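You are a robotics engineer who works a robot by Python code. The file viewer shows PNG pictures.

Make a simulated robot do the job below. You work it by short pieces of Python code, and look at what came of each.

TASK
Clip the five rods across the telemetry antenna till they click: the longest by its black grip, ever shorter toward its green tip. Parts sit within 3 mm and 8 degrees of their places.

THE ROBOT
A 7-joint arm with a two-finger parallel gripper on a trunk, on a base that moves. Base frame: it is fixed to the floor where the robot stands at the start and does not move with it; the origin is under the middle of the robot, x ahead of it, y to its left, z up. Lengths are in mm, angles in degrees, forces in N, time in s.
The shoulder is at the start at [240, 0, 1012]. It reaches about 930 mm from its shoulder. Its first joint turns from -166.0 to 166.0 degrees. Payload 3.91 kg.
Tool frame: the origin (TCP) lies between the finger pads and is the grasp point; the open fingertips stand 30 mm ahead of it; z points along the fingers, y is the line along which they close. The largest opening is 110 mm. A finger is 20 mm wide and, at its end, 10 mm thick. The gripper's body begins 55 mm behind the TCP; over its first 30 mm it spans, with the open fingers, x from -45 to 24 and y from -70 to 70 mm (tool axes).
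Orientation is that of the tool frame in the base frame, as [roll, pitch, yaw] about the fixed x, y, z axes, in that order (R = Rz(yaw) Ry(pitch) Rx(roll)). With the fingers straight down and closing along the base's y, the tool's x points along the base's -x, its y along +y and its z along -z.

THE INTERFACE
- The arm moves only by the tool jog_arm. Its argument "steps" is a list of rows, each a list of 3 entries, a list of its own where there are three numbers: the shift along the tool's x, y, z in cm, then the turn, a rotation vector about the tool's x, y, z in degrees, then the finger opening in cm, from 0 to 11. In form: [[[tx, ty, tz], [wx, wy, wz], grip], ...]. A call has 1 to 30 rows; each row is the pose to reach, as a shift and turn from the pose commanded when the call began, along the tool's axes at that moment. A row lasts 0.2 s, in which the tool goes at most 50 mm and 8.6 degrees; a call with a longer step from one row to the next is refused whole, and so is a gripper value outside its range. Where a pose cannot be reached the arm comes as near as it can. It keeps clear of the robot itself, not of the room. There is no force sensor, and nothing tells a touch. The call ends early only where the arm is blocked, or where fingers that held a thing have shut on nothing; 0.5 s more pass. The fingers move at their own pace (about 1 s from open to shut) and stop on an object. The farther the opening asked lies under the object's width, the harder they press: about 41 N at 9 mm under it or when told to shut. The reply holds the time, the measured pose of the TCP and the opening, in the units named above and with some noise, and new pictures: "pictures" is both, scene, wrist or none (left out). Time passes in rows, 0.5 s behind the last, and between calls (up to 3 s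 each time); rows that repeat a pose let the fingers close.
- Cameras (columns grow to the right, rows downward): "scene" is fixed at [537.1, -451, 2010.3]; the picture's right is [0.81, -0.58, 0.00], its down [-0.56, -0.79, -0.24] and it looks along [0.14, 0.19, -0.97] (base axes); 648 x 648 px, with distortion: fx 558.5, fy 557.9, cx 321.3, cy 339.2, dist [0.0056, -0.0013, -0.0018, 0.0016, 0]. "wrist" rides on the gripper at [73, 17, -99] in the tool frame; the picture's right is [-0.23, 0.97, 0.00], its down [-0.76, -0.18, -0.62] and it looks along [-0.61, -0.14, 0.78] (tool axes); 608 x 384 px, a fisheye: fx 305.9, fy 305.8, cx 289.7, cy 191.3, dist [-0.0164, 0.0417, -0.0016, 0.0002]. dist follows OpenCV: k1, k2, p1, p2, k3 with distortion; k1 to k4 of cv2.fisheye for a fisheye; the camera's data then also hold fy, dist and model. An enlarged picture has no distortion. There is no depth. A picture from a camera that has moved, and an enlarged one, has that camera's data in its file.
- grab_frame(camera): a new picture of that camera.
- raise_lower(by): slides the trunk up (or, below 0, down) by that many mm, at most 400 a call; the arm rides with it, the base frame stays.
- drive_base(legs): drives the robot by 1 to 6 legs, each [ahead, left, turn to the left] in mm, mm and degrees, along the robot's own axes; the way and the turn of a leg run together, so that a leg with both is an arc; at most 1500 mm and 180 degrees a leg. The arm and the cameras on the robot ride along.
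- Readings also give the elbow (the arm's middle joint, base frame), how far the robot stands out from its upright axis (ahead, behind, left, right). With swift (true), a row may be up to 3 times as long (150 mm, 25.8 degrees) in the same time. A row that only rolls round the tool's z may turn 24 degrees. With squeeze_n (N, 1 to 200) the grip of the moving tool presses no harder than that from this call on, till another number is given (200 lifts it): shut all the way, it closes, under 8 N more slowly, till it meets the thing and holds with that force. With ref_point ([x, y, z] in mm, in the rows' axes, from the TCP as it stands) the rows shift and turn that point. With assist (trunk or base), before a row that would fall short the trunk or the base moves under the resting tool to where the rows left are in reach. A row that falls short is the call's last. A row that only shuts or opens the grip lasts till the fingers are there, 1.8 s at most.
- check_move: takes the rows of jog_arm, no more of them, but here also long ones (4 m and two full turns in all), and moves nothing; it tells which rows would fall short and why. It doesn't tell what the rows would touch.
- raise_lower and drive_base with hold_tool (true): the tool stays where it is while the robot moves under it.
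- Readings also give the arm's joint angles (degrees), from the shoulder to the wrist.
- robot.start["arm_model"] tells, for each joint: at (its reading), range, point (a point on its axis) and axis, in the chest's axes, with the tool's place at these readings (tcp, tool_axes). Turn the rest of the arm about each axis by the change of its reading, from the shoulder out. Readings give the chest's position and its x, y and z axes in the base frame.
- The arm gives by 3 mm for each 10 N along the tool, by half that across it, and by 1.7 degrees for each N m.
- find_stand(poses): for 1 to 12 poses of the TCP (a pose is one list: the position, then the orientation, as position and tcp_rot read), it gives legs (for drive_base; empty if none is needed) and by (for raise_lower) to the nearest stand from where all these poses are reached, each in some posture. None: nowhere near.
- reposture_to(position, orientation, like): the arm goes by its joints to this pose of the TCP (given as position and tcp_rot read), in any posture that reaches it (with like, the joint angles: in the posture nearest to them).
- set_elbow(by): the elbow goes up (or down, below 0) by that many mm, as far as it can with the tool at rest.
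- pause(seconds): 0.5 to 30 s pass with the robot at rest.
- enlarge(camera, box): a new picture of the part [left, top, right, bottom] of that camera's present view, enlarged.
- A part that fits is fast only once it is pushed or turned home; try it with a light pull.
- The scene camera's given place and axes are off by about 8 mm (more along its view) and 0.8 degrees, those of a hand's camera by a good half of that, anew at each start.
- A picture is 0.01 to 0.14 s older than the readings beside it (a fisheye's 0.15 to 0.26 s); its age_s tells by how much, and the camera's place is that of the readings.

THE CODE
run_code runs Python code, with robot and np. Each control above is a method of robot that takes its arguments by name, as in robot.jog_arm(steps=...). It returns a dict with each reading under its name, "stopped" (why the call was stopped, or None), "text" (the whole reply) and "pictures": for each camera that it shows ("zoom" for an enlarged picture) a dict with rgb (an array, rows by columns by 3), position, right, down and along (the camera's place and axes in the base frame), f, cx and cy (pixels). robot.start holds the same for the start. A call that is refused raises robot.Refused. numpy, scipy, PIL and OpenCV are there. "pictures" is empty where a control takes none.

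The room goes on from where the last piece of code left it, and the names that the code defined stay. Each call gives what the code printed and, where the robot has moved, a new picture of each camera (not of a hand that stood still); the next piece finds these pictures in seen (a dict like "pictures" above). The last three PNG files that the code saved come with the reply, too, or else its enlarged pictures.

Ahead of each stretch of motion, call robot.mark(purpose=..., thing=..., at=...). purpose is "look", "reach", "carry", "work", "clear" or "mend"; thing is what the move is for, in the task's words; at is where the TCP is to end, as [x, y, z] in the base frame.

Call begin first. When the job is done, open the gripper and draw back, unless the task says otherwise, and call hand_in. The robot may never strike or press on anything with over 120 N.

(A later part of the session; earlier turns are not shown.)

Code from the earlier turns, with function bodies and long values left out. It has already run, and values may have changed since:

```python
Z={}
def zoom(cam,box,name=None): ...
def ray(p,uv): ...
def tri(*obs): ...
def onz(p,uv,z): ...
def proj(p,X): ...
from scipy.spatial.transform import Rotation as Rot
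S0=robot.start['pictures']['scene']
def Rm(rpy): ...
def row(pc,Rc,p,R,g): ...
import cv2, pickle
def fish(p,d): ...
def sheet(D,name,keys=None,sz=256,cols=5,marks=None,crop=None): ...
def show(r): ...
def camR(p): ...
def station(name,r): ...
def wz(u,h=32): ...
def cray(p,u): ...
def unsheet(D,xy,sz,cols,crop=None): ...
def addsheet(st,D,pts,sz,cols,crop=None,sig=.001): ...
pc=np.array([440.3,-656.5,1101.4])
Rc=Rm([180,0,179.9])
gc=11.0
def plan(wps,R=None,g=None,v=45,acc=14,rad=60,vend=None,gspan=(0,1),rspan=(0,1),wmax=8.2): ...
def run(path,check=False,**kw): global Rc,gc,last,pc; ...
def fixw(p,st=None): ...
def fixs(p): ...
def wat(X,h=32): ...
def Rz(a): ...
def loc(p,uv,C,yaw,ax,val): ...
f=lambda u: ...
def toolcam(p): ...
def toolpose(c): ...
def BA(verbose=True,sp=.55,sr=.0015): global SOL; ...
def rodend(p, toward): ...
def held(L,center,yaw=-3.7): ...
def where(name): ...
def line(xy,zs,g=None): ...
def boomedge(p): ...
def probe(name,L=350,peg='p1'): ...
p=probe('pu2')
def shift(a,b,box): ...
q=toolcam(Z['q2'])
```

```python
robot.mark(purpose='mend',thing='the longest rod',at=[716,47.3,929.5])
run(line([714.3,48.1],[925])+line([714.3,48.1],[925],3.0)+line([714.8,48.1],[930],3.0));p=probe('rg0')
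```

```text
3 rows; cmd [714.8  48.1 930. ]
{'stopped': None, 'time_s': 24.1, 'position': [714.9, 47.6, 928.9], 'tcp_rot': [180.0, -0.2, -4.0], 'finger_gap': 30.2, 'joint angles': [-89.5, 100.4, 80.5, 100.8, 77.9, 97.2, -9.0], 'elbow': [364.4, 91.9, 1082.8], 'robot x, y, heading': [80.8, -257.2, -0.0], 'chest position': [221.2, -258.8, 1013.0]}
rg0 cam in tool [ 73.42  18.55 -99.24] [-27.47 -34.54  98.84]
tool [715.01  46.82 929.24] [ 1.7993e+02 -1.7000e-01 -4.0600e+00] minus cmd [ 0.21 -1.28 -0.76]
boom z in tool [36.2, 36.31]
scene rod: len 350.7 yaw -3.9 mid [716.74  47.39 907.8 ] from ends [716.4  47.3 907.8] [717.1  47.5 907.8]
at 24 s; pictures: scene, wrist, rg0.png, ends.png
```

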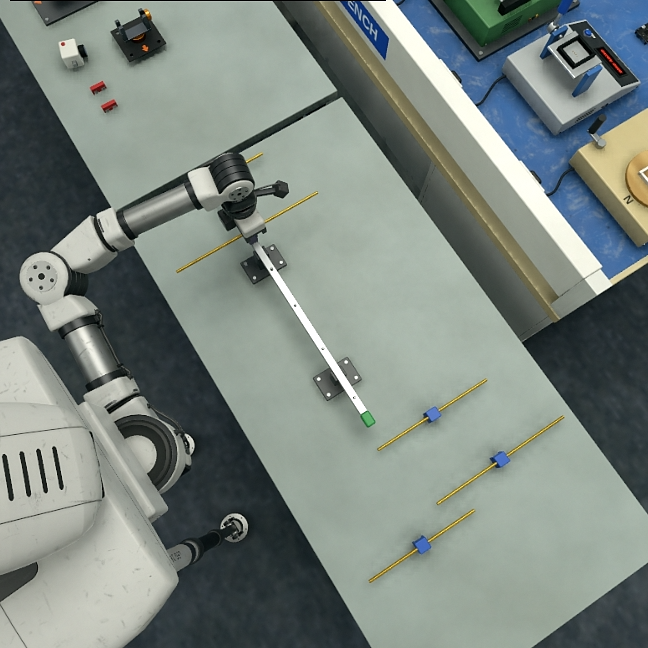

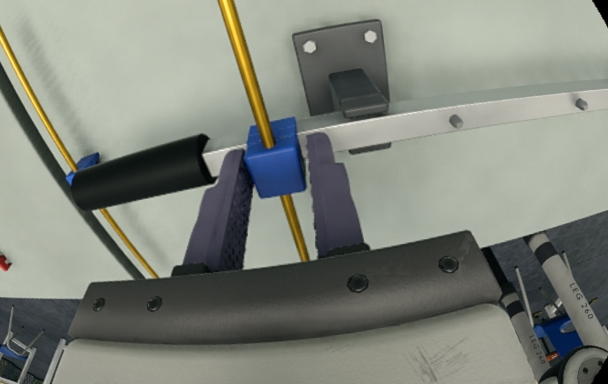

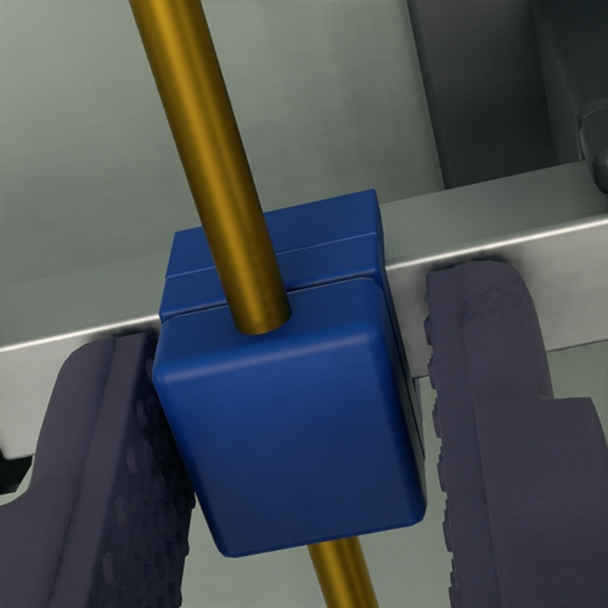

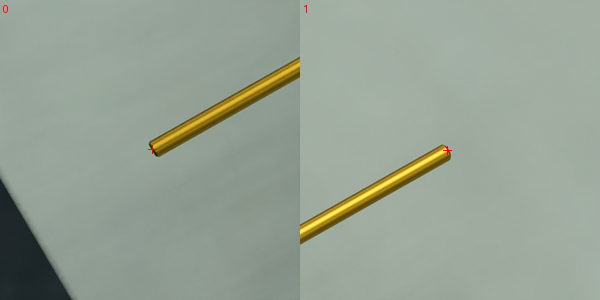

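```python
run(line([714.8,48.3],[932.3],3.0)+line([714.8,48.3],[932.3],0.0));p=probe('rg1')
robot.mark(purpose='work',thing='the longest rod',at=[716,47.3,929])
run(line([714.8,48.3],[928,924,920]));p=probe('rg2')
print(shift('rg1','rg2',(185,230,375,380)))
```

```text
2 rows; cmd [714.8  48.3 932.3]
{'stopped': None, 'time_s': 24.9, 'position': [715.3, 46.4, 931.8], 'tcp_rot': [180.0, -0.2, -4.0], 'finger_gap': 23.2, 'joint angles': [-89.4, 100.6, 80.3, 100.6, 77.7, 97.3, -9.0], 'elbow': [359.7, 95.1, 1083.2], 'robot x, y, heading': [80.8, -257.2, -0.0], 'chest position': [221.2, -258.8, 1013.0]}
rg1 cam in tool [ 73.96  16.3  -99.04] [-27.52 -34.47  98.7 ]
tool [715.73  46.61 932.04] [ 1.7992e+02 -1.7000e-01 -3.9800e+00] minus cmd [ 0.93 -1.69 -0.26]
boom z in tool [38.45, 38.62]
scene rod: len 350.7 yaw -3.89 mid [716.75  47.28 907.8 ] from ends [716.4  47.1 907.8] [717.1  47.4 907.8]
3 rows; cmd [714.8  48.3 920. ]
{'stopped': None, 'time_s': 25.9, 'position': [715.0, 47.0, 931.1], 'tcp_rot': [179.9, -0.2, -3.9], 'finger_gap': 23.1, 'joint angles': [-89.3, 100.4, 80.5, 100.6, 78.0, 97.1, -9.0], 'elbow': [360.7, 92.6, 1082.4], 'robot x, y, heading': [80.9, -257.2, -0.0], 'chest position': [220.5, -258.7, 1011.6]}
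rg2 cam in tool [ 73.08  17.27 -99.02] [-27.17 -34.63  98.7 ]
tool [715.12  47.05 931.28] [179.96  -0.24  -3.93] minus cmd [ 0.32 -1.25 11.28]
boom z in tool [36.76, 36.86]
scene rod: len 350.3 yaw -3.89 mid [716.85  46.77 907.8 ] from ends [716.7  46.6 907.8] [717.   46.9 907.8]
[-0.24  0.06]
at 26 s; pictures: scene, wrist, rg1.png, rg2.png, ends.png
```

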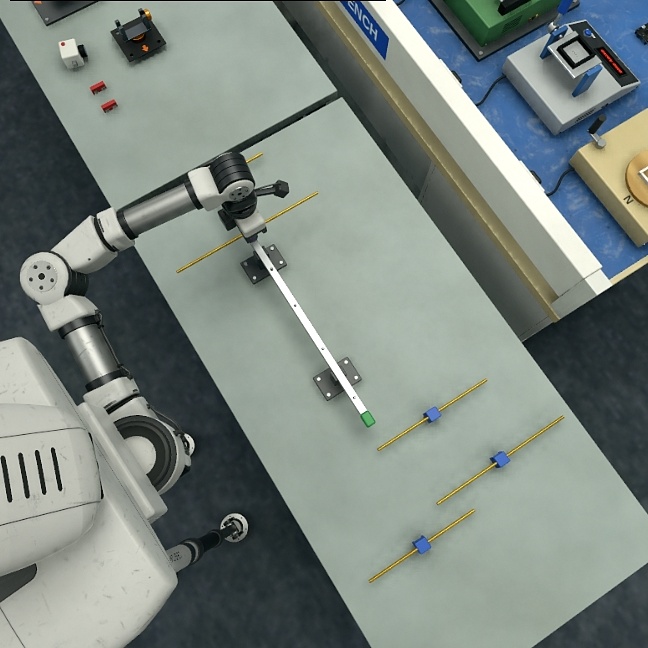

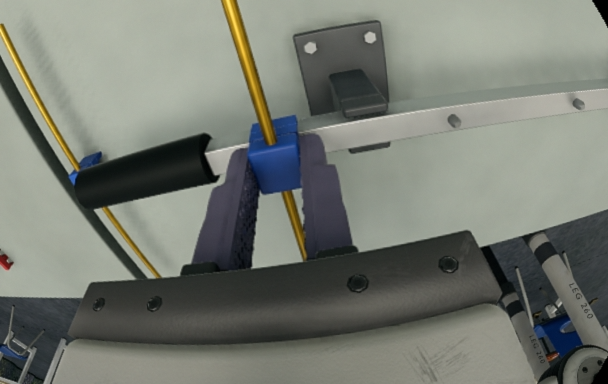

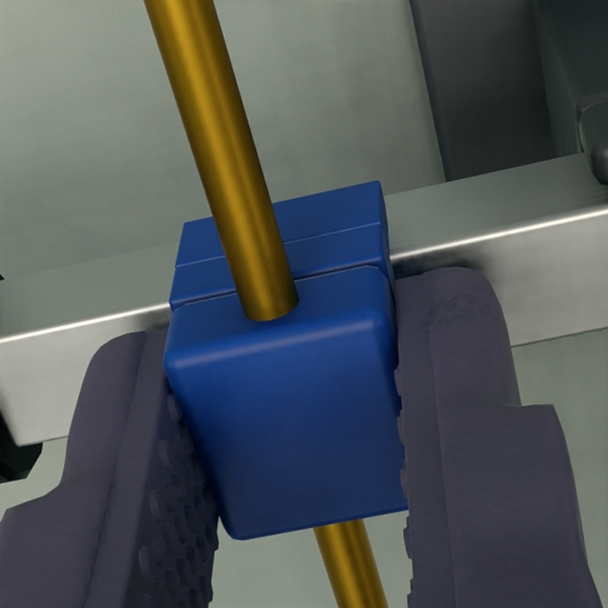

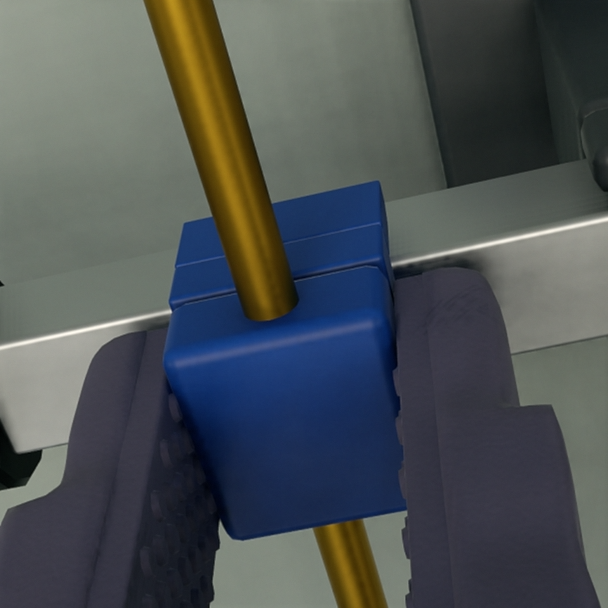

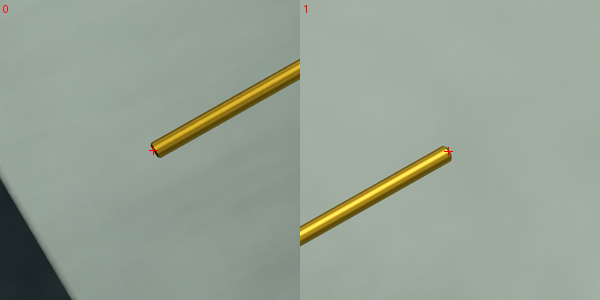

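```python
run(line([714.8,48.3],[926,930,931.8]));p=probe('rg3')
print(shift('rg1','rg3',(185,230,375,380)))
```

```text
3 rows; cmd [714.8  48.3 931.8]
{'stopped': None, 'time_s': 26.6, 'position': [715.1, 47.0, 931.1], 'tcp_rot': [179.9, -0.1, -3.9], 'finger_gap': 23.1, 'joint angles': [-89.4, 100.5, 80.4, 100.7, 77.8, 97.2, -9.0], 'elbow': [359.2, 92.4, 1085.3], 'robot x, y, heading': [80.8, -257.2, -0.0], 'chest position': [221.3, -258.2, 1010.6]}
rg3 cam in tool [ 72.9   17.27 -99.14] [-27.16 -34.57  98.72]
tool [715.16  47.02 931.31] [ 1.7994e+02 -1.6000e-01 -3.9300e+00] minus cmd [ 0.36 -1.28 -0.49]
boom z in tool [36.73, 36.82]
scene rod: len 350.3 yaw -3.92 mid [716.83  46.78 907.8 ] from ends [716.7  46.7 907.8] [717.   46.8 907.8]
[-0.2   0.04]
at 27 s; pictures: scene, wrist, rg3.png, ends.png
```

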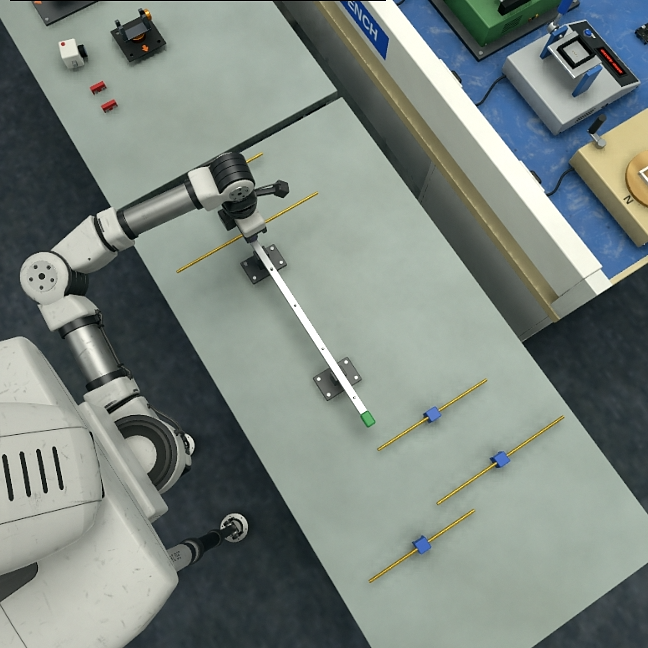

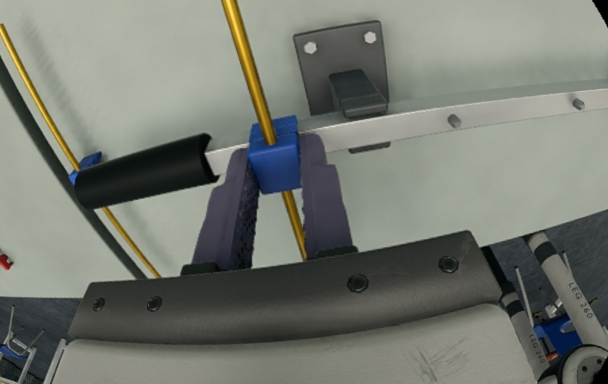

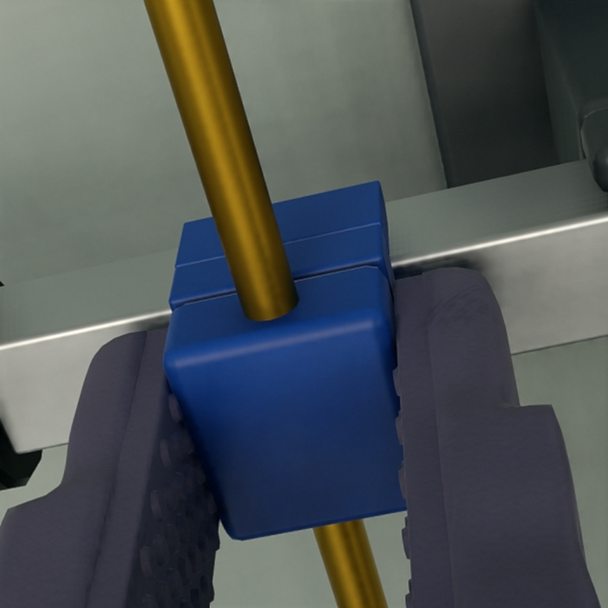

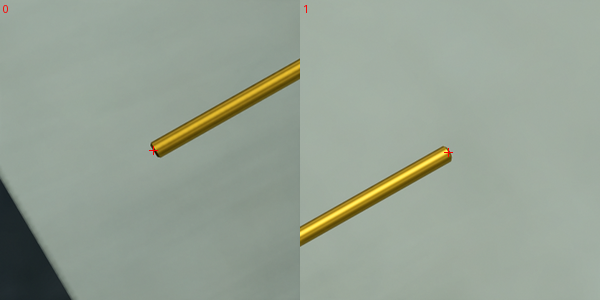

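```python
run(line([714.8,48.3],[933.0]));p=probe('rg4')
print(shift('rg1','rg4',(185,230,375,380)))
```

```text
1 rows; cmd [714.8  48.3 933. ]
{'stopped': None, 'time_s': 27.0, 'position': [715.1, 47.0, 931.2], 'tcp_rot': [179.9, -0.1, -3.9], 'finger_gap': 23.1, 'joint angles': [-89.4, 100.6, 80.4, 100.7, 77.8, 97.2, -9.1], 'elbow': [359.2, 92.4, 1085.3], 'robot x, y, heading': [80.8, -257.2, -0.0], 'chest position': [221.6, -258.1, 1010.8]}
rg4 cam in tool [ 73.    17.16 -99.04] [-27.18 -34.57  98.72]
tool [715.2   47.06 931.37] [ 1.7994e+02 -1.5000e-01 -3.9300e+00] minus cmd [ 0.4  -1.24 -1.63]
boom z in tool [36.73, 36.84]
scene rod: len 350.3 yaw -3.93 mid [716.83  46.78 907.8 ] from ends [716.7  46.7 907.8] [717.   46.8 907.8]
[-0.2   0.05]
at 27 s; pictures: scene, wrist, rg4.png, ends.png
```

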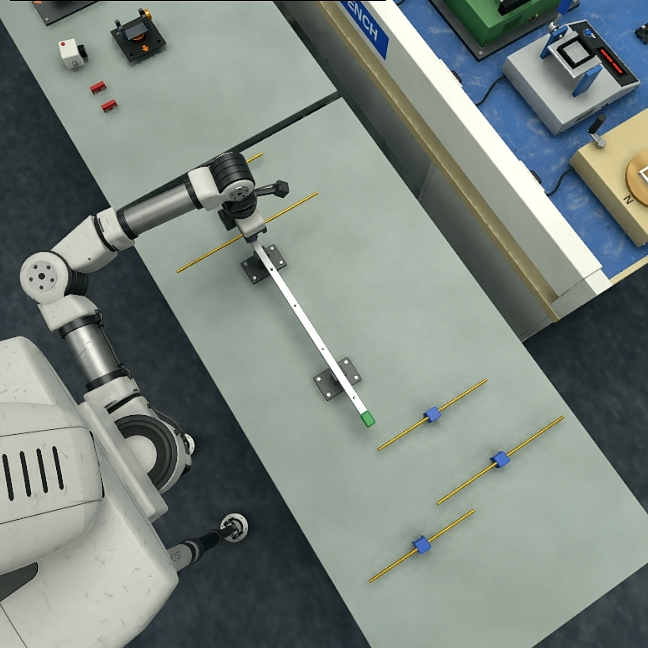

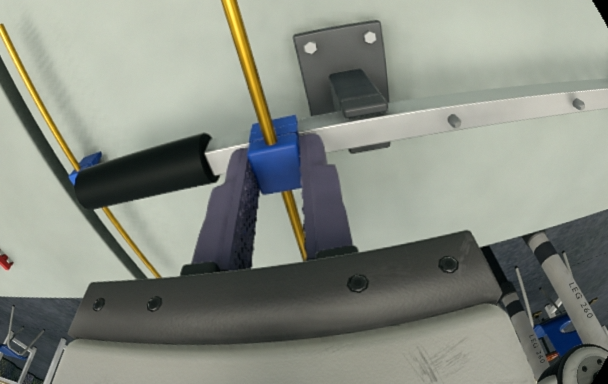

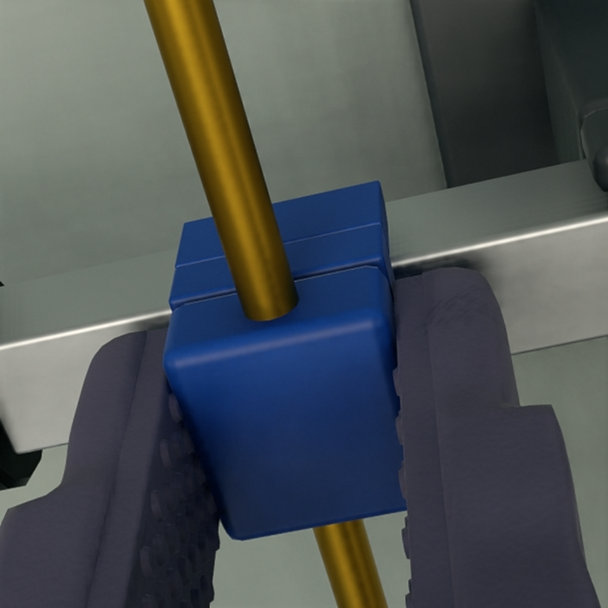

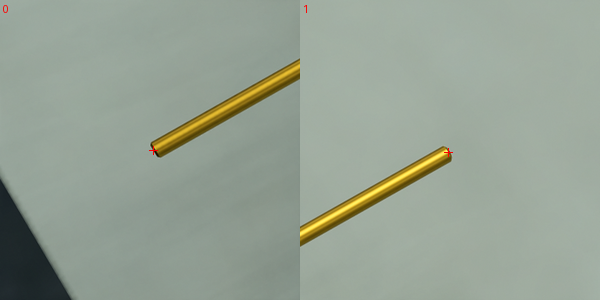

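```python
P=SOL['P'];OFF=np.array([.6,-1.0,-1.5])
YAW={k:np.degrees(np.arctan2(*(P[k+'f']-P[k+'n'])[1::-1])) for k in 'ABCDE'}
def release(thing):
    robot.mark(purpose='clear',thing=thing,at=[float(v) for v in pc+OFF])
    run([(pc.copy(),Rc,4.2)])
def fetch(k,thing,ztop=985):
    T=SOL['P'][k+'c'].copy();T[:2]=((SOL['P'][k+'f']+SOL['P'][k+'n'])/2)[:2]-[.3,0];T[2]+=17;C=T-OFF
    robot.mark(purpose='reach',thing=thing,at=[float(v) for v in T])
    path=plan([[pc[0],pc[1],ztop+10],[C[0],C[1],ztop-5],C],Rm([180,0,YAW[k]]),rad=50,acc=12,rspan=(.2,.8))
    path.append((path[-1][0],path[-1][1],0.0));return path
release('the longest rod')
path=fetch('C','the second longest rod');print(np.array([p[0] for p in path]).round(0))
run(path,check=True);p,R=where('gC');zoom('wrist',[215,80,345,210],'gC');
held(350,np.array([*P['p1'][:2],907.8]),-3.95);u=proj(fixs(S0),SOL['P']['p1']);zoom('scene',[u[0]-24,u[1]-26,u[0]+24,u[1]+22],'sl1');
```

```text
1 rows; cmd [714.8  48.3 933. ]
{'stopped': None, 'time_s': 27.8, 'position': [715.0, 46.3, 933.0], 'tcp_rot': [179.9, -0.2, -3.9], 'finger_gap': 42.0, 'joint angles': [-89.4, 100.7, 80.2, 100.6, 77.6, 97.3, -9.0], 'elbow': [359.8, 95.8, 1083.7], 'robot x, y, heading': [80.9, -257.2, -0.0], 'chest position': [221.4, -258.2, 1011.0]}
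[[ 715.   48.  939.]
 [ 715.   48.  956.]
 [ 717.   37.  982.]
 [ 725.   -0.  994.]
 [ 734.  -43.  993.]
 [ 743.  -87.  992.]
 [ 753. -130.  991.]
 [ 762. -173.  990.]
 [ 771. -217.  989.]
 [ 780. -260.  988.]
 [ 789. -303.  987.]
 [ 798. -347.  986.]
 [ 808. -390.  986.]
 [ 817. -433.  985.]
 [ 826. -477.  984.]
 [ 835. -520.  983.]
 [ 844. -563.  982.]
 [ 854. -607.  981.]
 [ 861. -642.  959.]
 [ 862. -648.  919.]
 [ 862. -648.  890.]
 [ 862. -648.  873.]
 [ 862. -648.  867.]
 [ 862. -648.  867.]]
24 rows; cmd [ 862.31 -647.93  866.7 ]
{'stopped': None, 'time_s': 33.8, 'position': [862.5, -649.0, 866.5], 'tcp_rot': [-179.8, 0.0, -3.4], 'finger_gap': 23.0, 'joint angles': [8.3, 99.8, 97.9, 55.0, 77.6, 89.4, -59.3], 'elbow': [668.0, -347.0, 1066.5], 'robot x, y, heading': [80.8, -257.2, -0.0], 'chest position': [220.6, -258.0, 1013.4]}
gC cam in tool [ 74.28  17.38 -98.66] [-27.48 -34.48  98.69]
tool [ 863.08 -649.31  866.54] [-1.7987e+02  2.0000e-02 -3.3800e+00] minus cmd [ 0.77 -1.38 -0.16]
gC (608, 608, 3) {'position': array([ 935.6, -671.1,  965.1]), 'right': array([-0.2832, -0.9591, -0.0024]), 'down': array([-0.7499,  0.2198,  0.6239]), 'along': array([-0.5979,  0.1786, -0.7815]), 'f': 1340.8, 'cx': 350.8, 'cy': 523.3, 'age_s': 0.197}
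scene rod: len 350.3 yaw -3.91 mid [716.82  46.77 907.8 ] from ends [716.7  46.7 907.8] [717.   46.9 907.8]
sl1 (648, 648, 3) {'position': array([ 537.1, -451. , 2010.3]), 'right': array([ 0.8141, -0.5808,  0.    ]), 'down': array([-0.5644, -0.7911, -0.2358]), 'along': array([ 0.137 ,  0.192 , -0.9718]), 'f': 7543.1, 'cx': 1300.4, 'cy': 1785.3, 'age_s': 0.101}
at 34 s; pictures: scene, wrist, gC.png, ends.png, sl1.png
```

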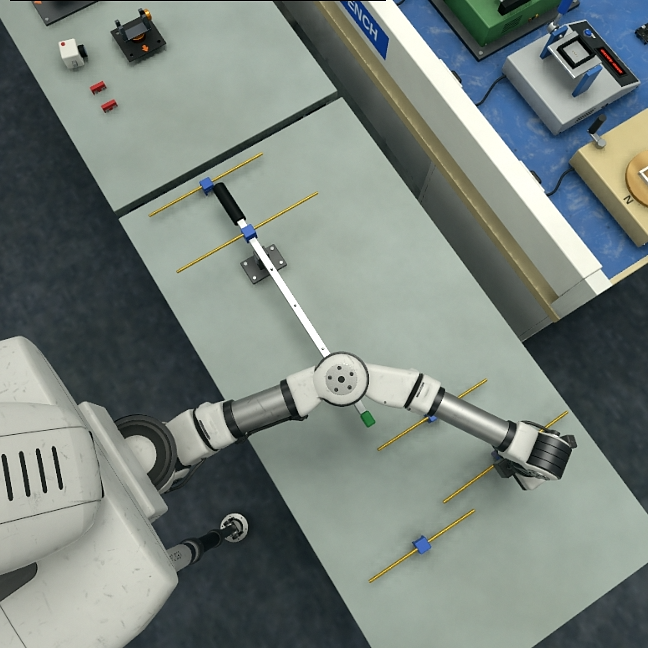

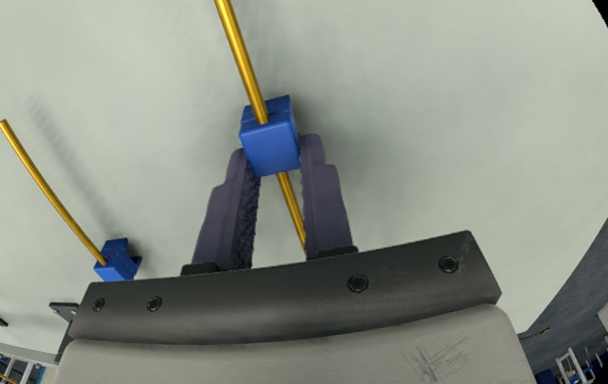

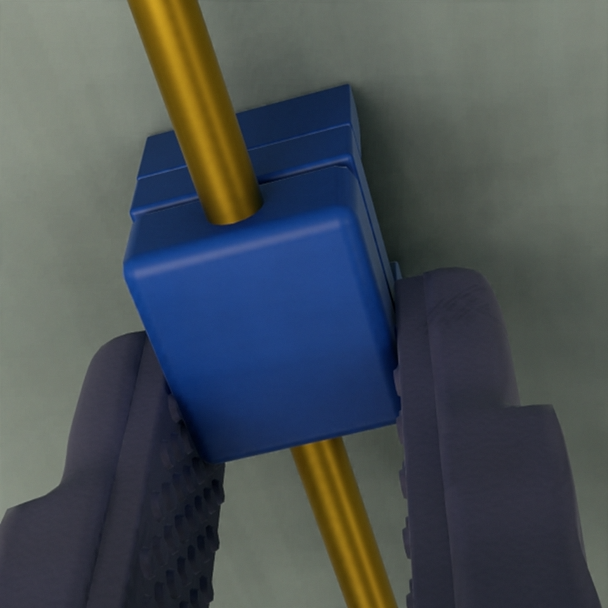

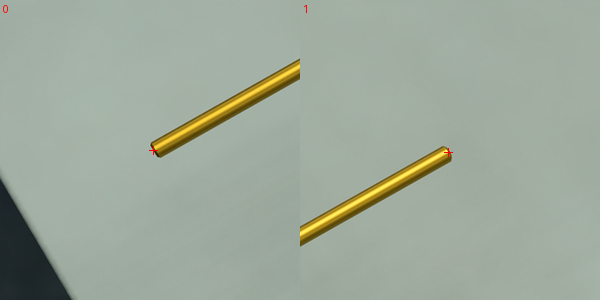

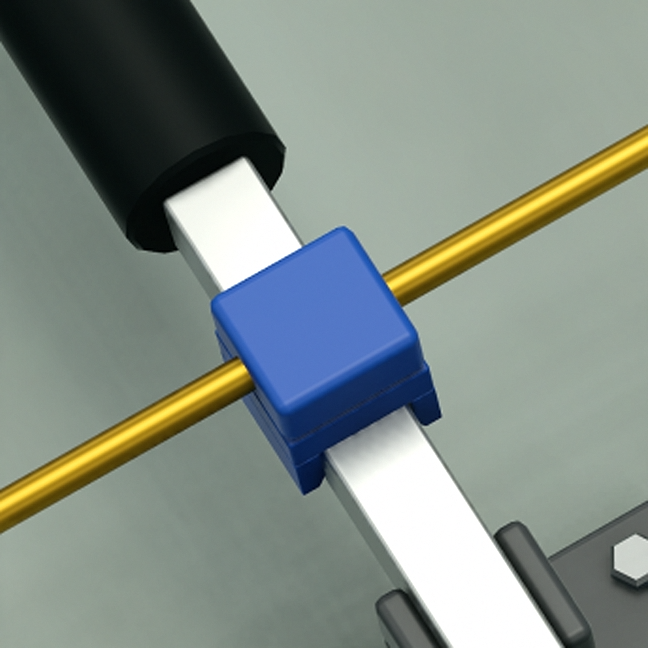

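```python
print(P['Cc'],P['Cn'],P['Cf'])
m=held(327,np.array([873,-650,843.]),-3.4)
q=toolcam(Z['gC'])
for x in (20,22,24,26):
  for a,b in [((148,138),(349,84)),((137,179),(351,124))]:
    A=loc(q,a,np.zeros(3),0,0,x);B=loc(q,b,np.zeros(3),0,0,x);print(A.round(2),B.round(2),(B-A)[1].round(2))
print('side',[loc(q,u,np.zeros(3),0,1,11.7).round(2) for u in [(349,84),(351,124),(353,160),(394,265),(397,262),(390,290)]])
zoom('scene',[425,385,585,545],'sC');zoom('wrist',[150,0,430,270],'gC2');
```

```text
[ 862.72887686 -648.69913731  848.20148993] [ 700.24718593 -639.36617191  843.01142142] [1026.18240873 -658.49612041  843.02908167]
scene rod: len 328.2 yaw -1.98 mid [ 876.11 -650.03  843.  ] from ends [ 875.3 -654.   843. ] [ 876.9 -646.   843. ]
[ 20.   -15.88  60.56] [20.    9.82 63.09] 25.7
[ 20.   -15.77  48.39] [20.   10.02 50.31] 25.79
[ 22.   -14.55  55.11] [22.   10.27 57.56] 24.83
[ 22.   -14.45  43.36] [22.   10.47 45.21] 24.92
[ 24.   -13.23  49.67] [24.   10.73 52.03] 23.96
[ 24.   -13.13  38.33] [24.   10.91 40.12] 24.04
[ 26.   -11.91  44.23] [26.   11.18 46.5 ] 23.08
[ 26.   -11.81  33.3 ] [26.   11.36 35.02] 23.17
side [array([28.3 , 11.7 , 40.14]), array([27.52, 11.7 , 31.14]), array([26.79, 11.7 , 23.94]), array([ 4.94, 11.7 , 43.01]), array([ 2.4 , 11.7 , 48.51]), array([ 8.86, 11.7 , 29.94])]
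sC (648, 648, 3) {'position': array([ 537.1, -451. , 2010.3]), 'right': array([ 0.8141, -0.5808,  0.    ]), 'down': array([-0.5644, -0.7911, -0.2358]), 'along': array([ 0.137 ,  0.192 , -0.9718]), 'f': 2258.6, 'cx': -417.0, 'cy': -185.7, 'age_s': 0.101}
gC2 (608, 608, 3) {'position': array([ 935.6, -671.1,  965.1]), 'right': array([-0.2832, -0.9591, -0.0024]), 'down': array([-0.7499,  0.2198,  0.6239]), 'along': array([-0.5979,  0.1786, -0.7815]), 'f': 529.5, 'cx': 303.1, 'cy': 436.3, 'age_s': 0.197}
at 34 s; pictures: ends.png, sC.png, gC2.png
```

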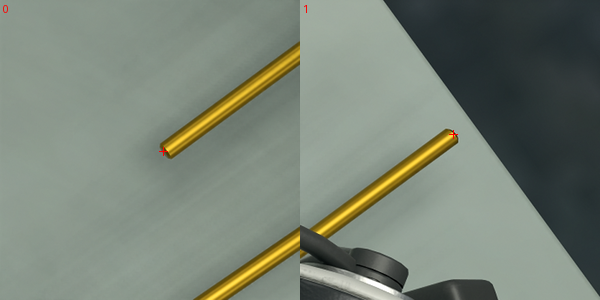

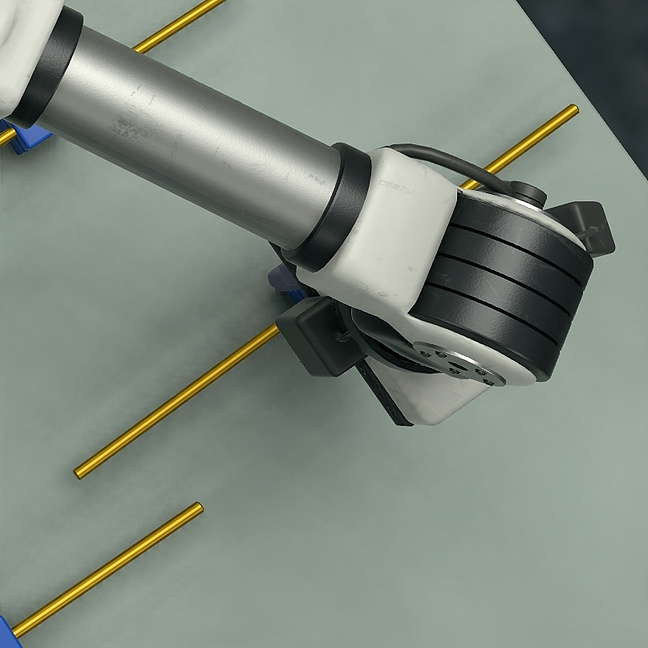

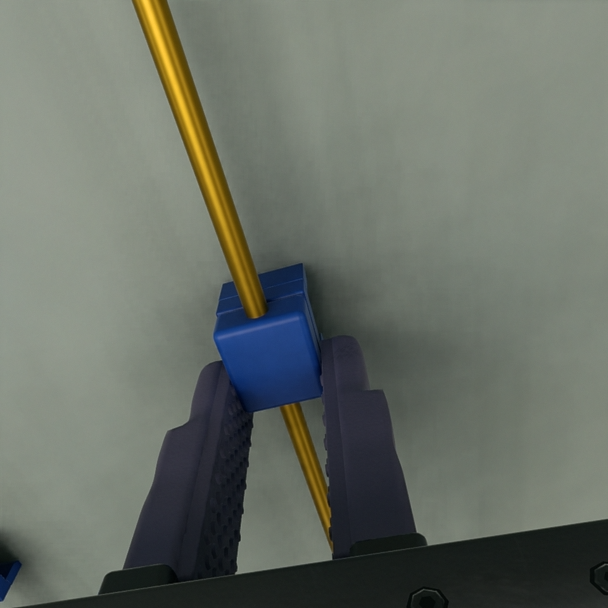

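```python
robot.mark(purpose='mend',thing='the second longest rod',at=[875,-650,865])
Rn=Rm([180,0,-2.1])
run([(pc.copy(),Rc,4.0),(pc+[6,-.3,-.7],Rm([180,0,-2.7]),4.0),(pc+[12,-.6,-1.5],Rn,4.0)]);p,R=where('gC1');zoom('wrist',[215,80,345,210],'gC');
m=held(327,np.array([875,-650,843.]),-2.4)
```

```text
3 rows; cmd [ 874.31 -648.53  865.2 ]
{'stopped': None, 'time_s': 35.2, 'position': [873.0, -648.8, 866.8], 'tcp_rot': [-179.9, 0.1, -2.1], 'finger_gap': 40.2, 'joint angles': [9.8, 99.3, 98.1, 51.1, 77.7, 89.7, -58.2], 'elbow': [665.0, -356.0, 1065.2], 'robot x, y, heading': [80.8, -257.2, -0.0], 'chest position': [220.7, -258.0, 1013.4]}
gC1 cam in tool [ 75.12  17.28 -96.76] [-27.47 -34.41  98.75]
tool [ 874.05 -649.09  865.85] [-1.7999e+02  1.0000e-01 -2.1000e+00] minus cmd [-0.26 -0.56  0.65]
gC (608, 608, 3) {'position': array([ 947.6, -669. ,  963.4]), 'right': array([-2.619e-01, -9.651e-01,  4.000e-04]), 'down': array([-0.754 ,  0.2049,  0.6241]), 'along': array([-0.6025,  0.1631, -0.7813]), 'f': 1340.8, 'cx': 350.8, 'cy': 523.3, 'age_s': 0.195}
scene rod: len 327.2 yaw -1.87 mid [ 876.05 -649.84  843.  ] from ends [ 875.9 -651.3  843. ] [ 876.2 -648.3  843. ]
at 35 s; pictures: scene, wrist, gC.png, ends.png
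```

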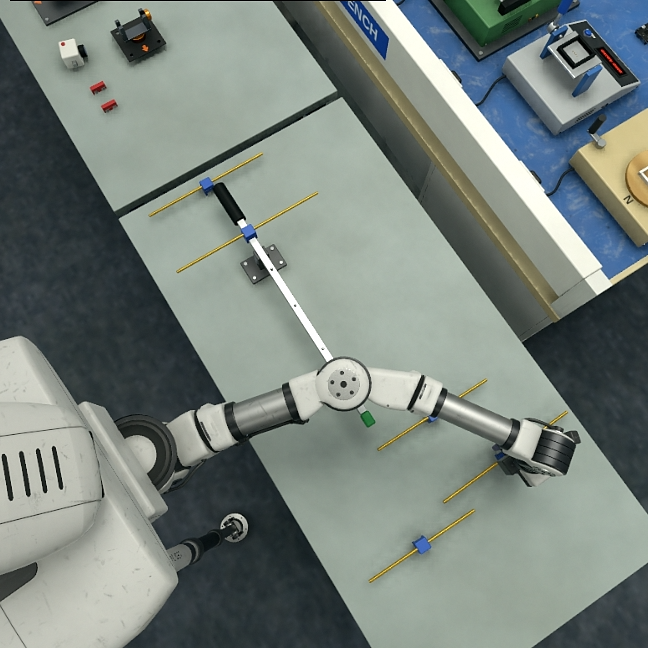

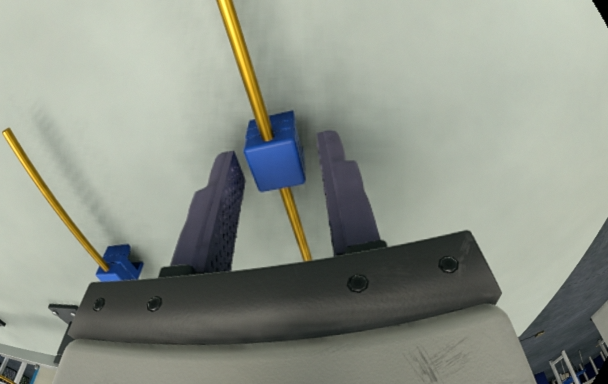

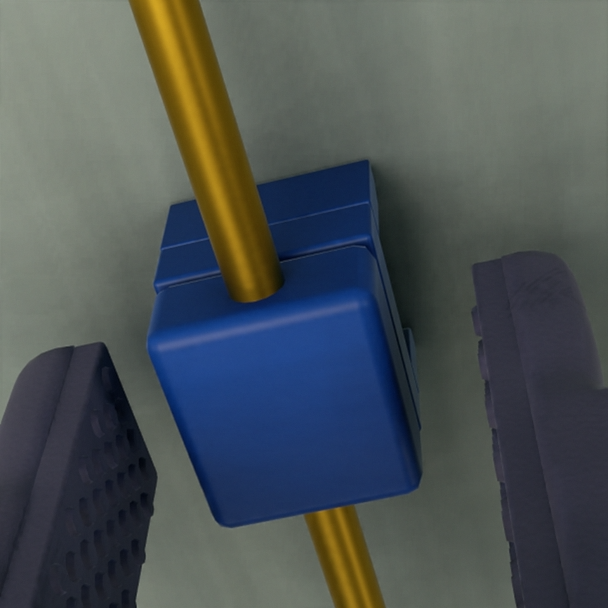

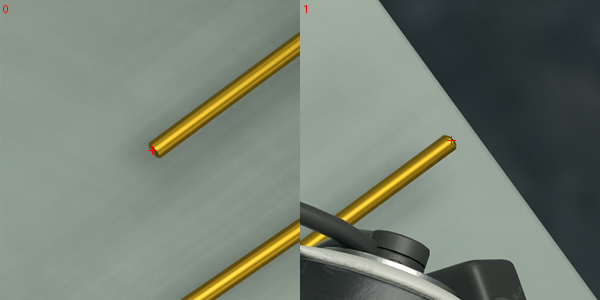

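```python
Rn=Rm([180,0,-1.95]);t=pc+[1.2,0,-.5]
run([(t,Rn,3.4),(t,Rn,0.0)]);p,R=where('gC2');zoom('wrist',[215,80,345,210],'gC');
m=held(327,np.array([875,-650,843.]),-1.9)
```

```text
2 rows; cmd [ 875.51 -648.53  864.7 ]
{'stopped': None, 'time_s': 35.9, 'position': [876.7, -649.8, 865.2], 'tcp_rot': [-179.9, 0.1, -2.1], 'finger_gap': 23.2, 'joint angles': [10.1, 99.1, 98.2, 50.3, 77.8, 89.7, -57.6], 'elbow': [668.4, -353.5, 1066.2], 'robot x, y, heading': [80.8, -257.2, -0.0], 'chest position': [220.6, -258.0, 1013.4]}
gC2 cam in tool [ 73.01  16.96 -97.16] [-27.36 -34.57  98.66]
tool [ 876.69 -649.74  864.49] [-1.799e+02  1.100e-01 -2.090e+00] minus cmd [ 1.17 -1.21 -0.21]
gC (608, 608, 3) {'position': array([ 949.2, -669.6,  962.2]), 'right': array([-0.2616, -0.9651, -0.0026]), 'down': array([-0.7539,  0.2026,  0.625 ]), 'along': array([-0.6027,  0.1655, -0.7806]), 'f': 1340.8, 'cx': 350.8, 'cy': 523.3, 'age_s': 0.194}
scene rod: len 327.2 yaw -1.99 mid [ 875.94 -649.95  843.  ] from ends [ 875.9 -649.7  843. ] [ 876.  -650.2  843. ]
at 36 s; pictures: scene, wrist, gC.png, ends.png
```

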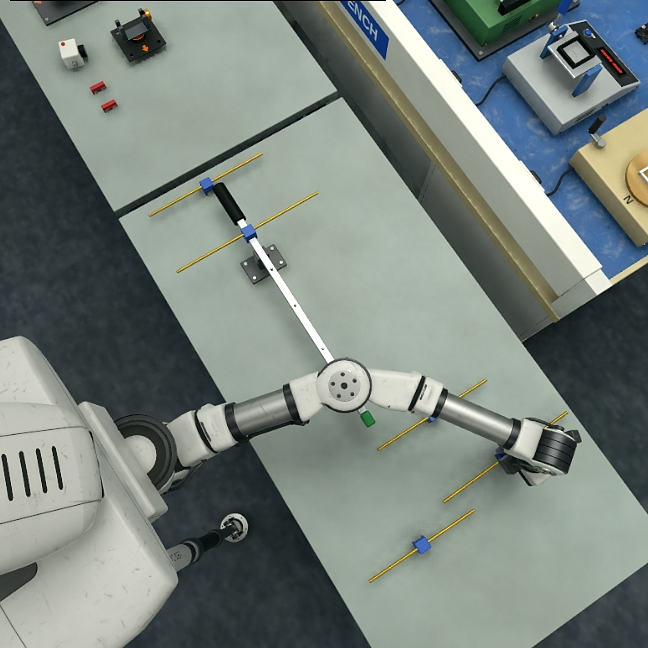

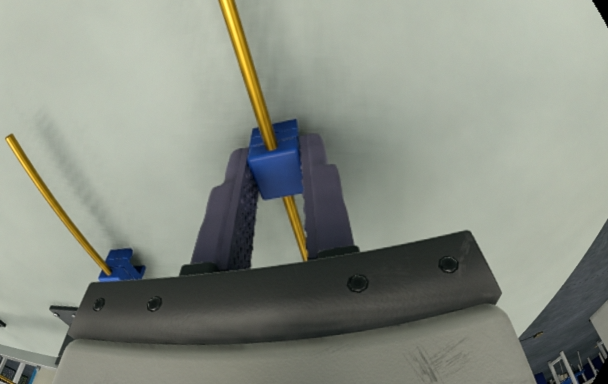

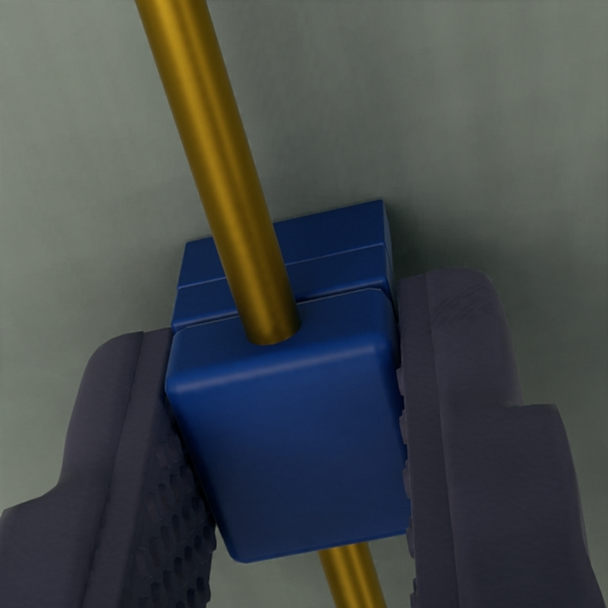

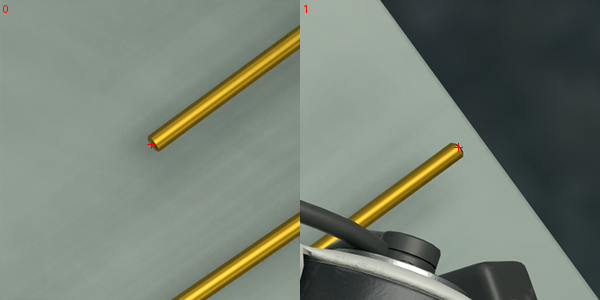

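```python
def arc(C,ztop,R=None,g=None,nup=6,h0=2.0,ndown=7,h1=4.0,v=44,acc=10):
    R=Rc if R is None else R;g=gc if g is None else g;C=np.array(C,float)
    D=C[:2]-pc[:2];L=np.linalg.norm(D);v=min(v,np.sqrt(L*acc));ta=v/acc;T=L/v+ta
    N=int(np.ceil(h0+T+h1));k=T/(N-h0-h1);w=Rot.from_matrix(Rc.T@R).as_rotvec();out=[]
    sm=lambda u:(lambda u:u*u*(3-2*u))(np.clip(u,0,1))
    for i in range(1,N+1):
        t=np.clip((i-h0)*k,0,T);d=.5*acc*t*t if t<ta else L-.5*acc*(T-t)**2 if t>T-ta else v*(t-ta/2);u=d/L
        z=pc[2]+(ztop-pc[2])*sm(i/nup)+(C[2]-ztop)*sm((i-N+ndown)/ndown)
        out.append((np.r_[pc[:2]+D*u,z],Rc@Rot.from_rotvec(w*u).as_matrix(),gc if u<.3 else g))
    return out
def aim(name,L,peg,rodz):
    p,R=where(name);X=SOL['P'][peg];m=held(L,np.array([p[0],p[1],p[2]-rodz]),-3.95);print('peg minus rod',(X-m)[:2].round(2))
    zoom('wrist',[215,80,345,210],name);return (X-m)[:2]
X=P['p2'];robot.mark(purpose='carry',thing='the second longest rod',at=[float(X[0]),float(X[1]),929])
path=arc([X[0]+.75-1.0,X[1]+.8,950],995,Rm([180,0,-4.05]),ndown=6,h1=3.5)
run(path,check=True);d=aim('l2',327,'p2',21.5)
```

```text
25 rows; cmd [710.08 -46.81 950.  ]
{'stopped': None, 'time_s': 41.3, 'position': [711.1, -47.7, 949.6], 'tcp_rot': [-179.8, 0.0, -4.2], 'finger_gap': 22.8, 'joint angles': [-86.0, 102.8, 76.8, 111.1, 73.4, 97.4, -23.5], 'elbow': [379.1, 86.0, 1099.6], 'robot x, y, heading': [80.8, -257.2, -0.0], 'chest position': [222.3, -258.1, 1010.7]}
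l2 cam in tool [ 73.79  15.99 -98.76] [-27.4  -34.5   98.83]
tool [711.55 -47.21 949.66] [-179.86   -0.     -4.26] minus cmd [ 1.47 -0.4  -0.34]
scene rod: len 326.7 yaw -3.88 mid [711.15 -47.18 928.16] from ends [711.3 -47.4 928.2] [711.  -47.  928.2]
peg minus rod [-0.82 -0.43]
l2 (608, 608, 3) {'position': array([ 783.5,  -69.4, 1048.3]), 'right': array([-0.299 , -0.9543, -0.0028]), 'down': array([-0.7467,  0.2321,  0.6234]), 'along': array([-0.5942,  0.1885, -0.7819]), 'f': 1340.8, 'cx': 350.8, 'cy': 523.3, 'age_s': 0.185}
at 41 s; pictures: scene, wrist, ends.png, l2.png
```

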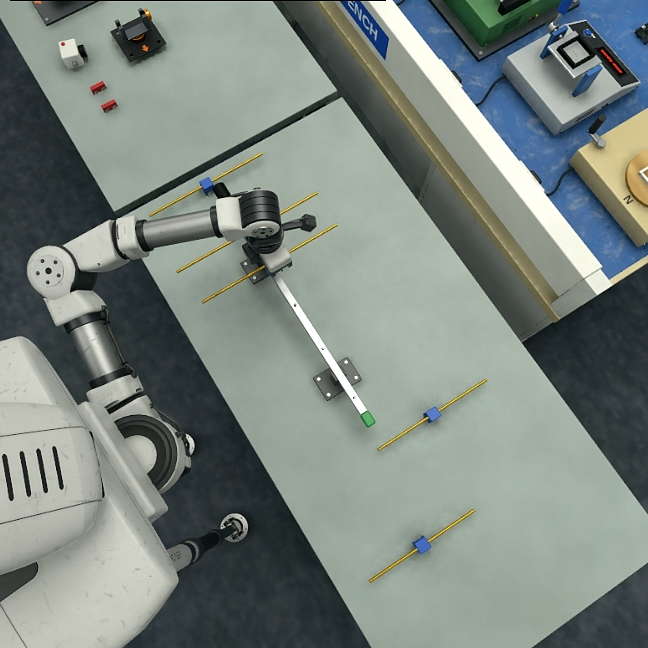

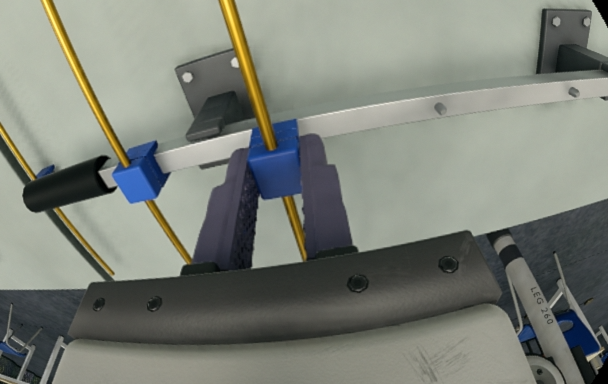

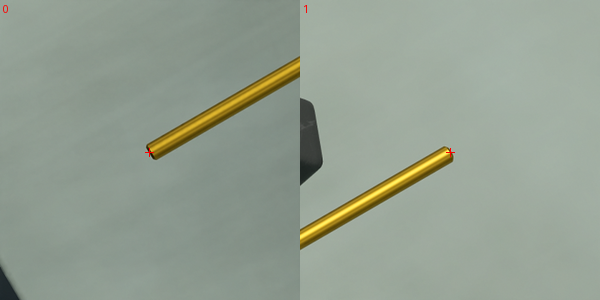

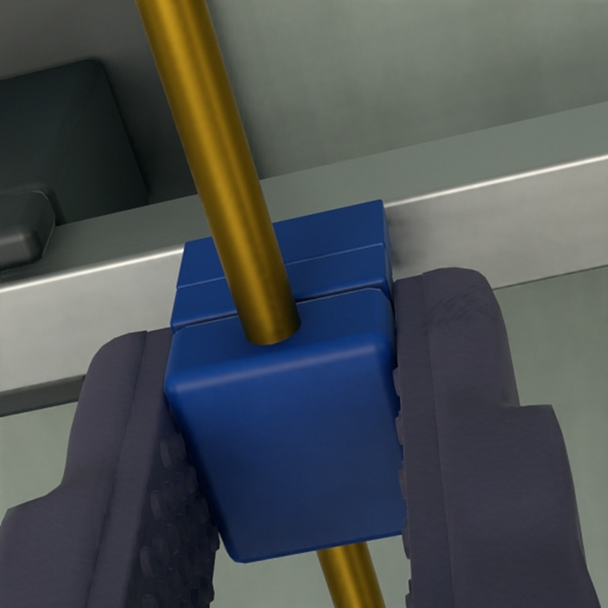

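```python
robot.mark(purpose='work',thing='the second longest rod',at=[float(X[0]),float(X[1]),929])
xy=pc[:2]+d+[0,-.2]
run(line(xy,[947,942,937,932,926,920]));p=probe('pr2',327,'p2');print(P['p2'])
```

```text
6 rows; cmd [709.26 -47.45 920.  ]
{'stopped': None, 'time_s': 42.7, 'position': [711.1, -46.3, 929.4], 'tcp_rot': [-179.8, 0.0, -4.1], 'finger_gap': 22.8, 'joint angles': [-86.1, 101.3, 79.1, 112.4, 75.5, 95.7, -24.0], 'elbow': [380.0, 86.8, 1088.6], 'robot x, y, heading': [80.8, -257.2, -0.0], 'chest position': [220.5, -258.7, 1012.2]}
pr2 cam in tool [ 73.38  19.16 -99.07] [-27.44 -34.53  98.68]
tool [711.17 -47.42 929.65] [-1.7984e+02  2.0000e-02 -4.0900e+00] minus cmd [1.91 0.03 9.65]
boom z in tool [31.83, 32.0]
scene rod: len 326.3 yaw -3.87 mid [710.28 -47.99 907.8 ] from ends [710.6 -48.2 907.8] [709.9 -47.8 907.8]
[710.33100343 -47.61290447 898.96895213]
at 43 s; pictures: scene, wrist, pr2.png, ends.png
```

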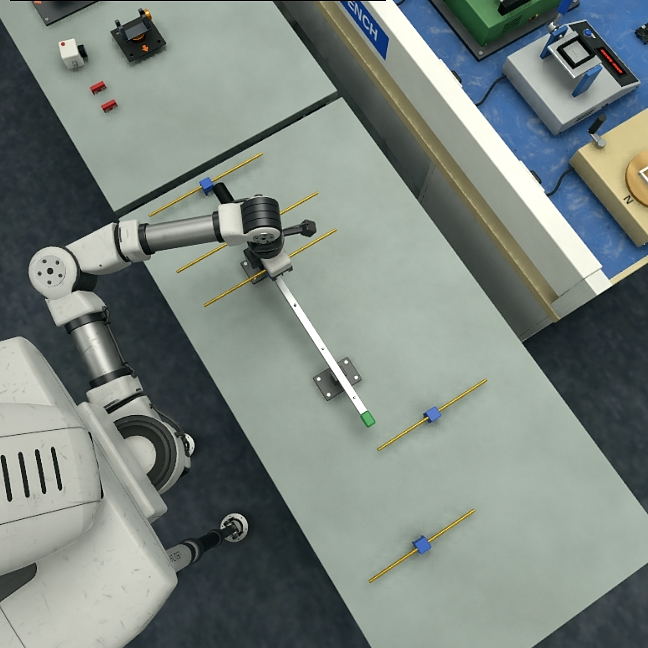

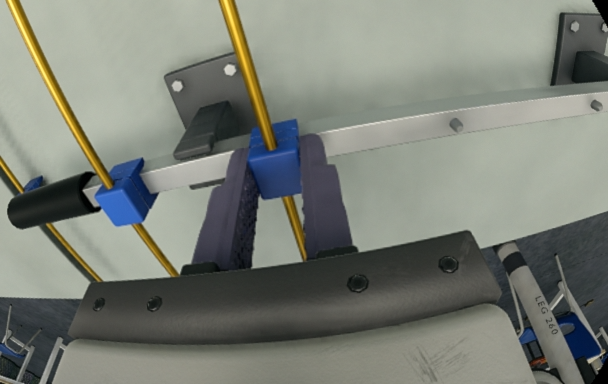

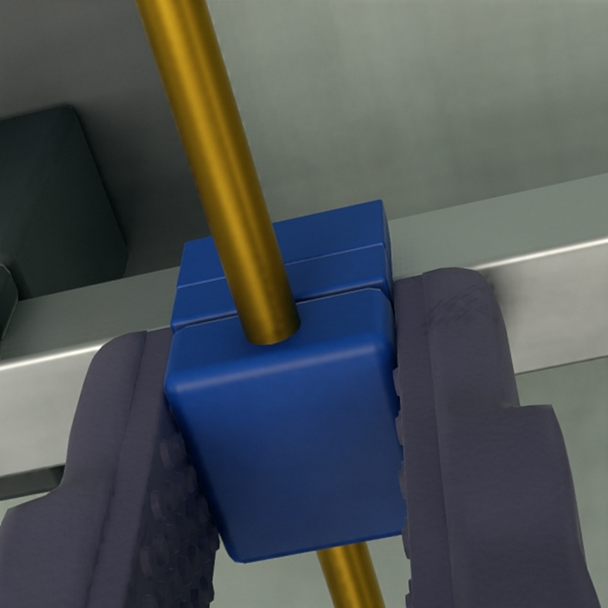

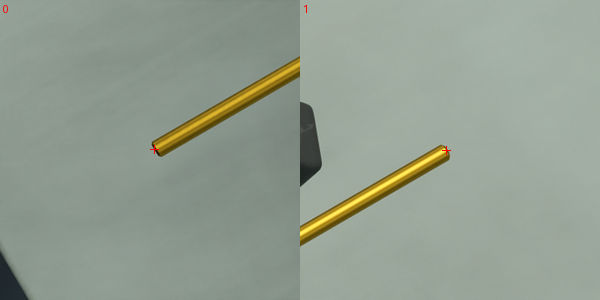

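```python
run(line(xy+[.2,.2],[926,930,931.7]));p=probe('pu2',327,'p2')
```

```text
3 rows; cmd [709.46 -47.25 931.7 ]
{'stopped': None, 'time_s': 43.5, 'position': [711.1, -46.3, 929.4], 'tcp_rot': [-179.8, 0.0, -4.1], 'finger_gap': 22.8, 'joint angles': [-86.3, 101.5, 78.9, 112.5, 75.3, 95.7, -24.1], 'elbow': [381.9, 89.1, 1087.9], 'robot x, y, heading': [80.8, -257.2, -0.0], 'chest position': [221.3, -257.4, 1012.5]}
pu2 cam in tool [ 73.48  19.15 -98.97] [-27.47 -34.55  98.68]
tool [711.19 -47.42 929.62] [-1.7984e+02  4.0000e-02 -4.0900e+00] minus cmd [ 1.73 -0.18 -2.08]
boom z in tool [31.82, 31.92]
scene rod: len 326.2 yaw -3.92 mid [710.27 -47.99 907.8 ] from ends [710.6 -48.1 907.8] [709.9 -47.9 907.8]
at 44 s; pictures: scene, wrist, pu2.png, ends.png
```

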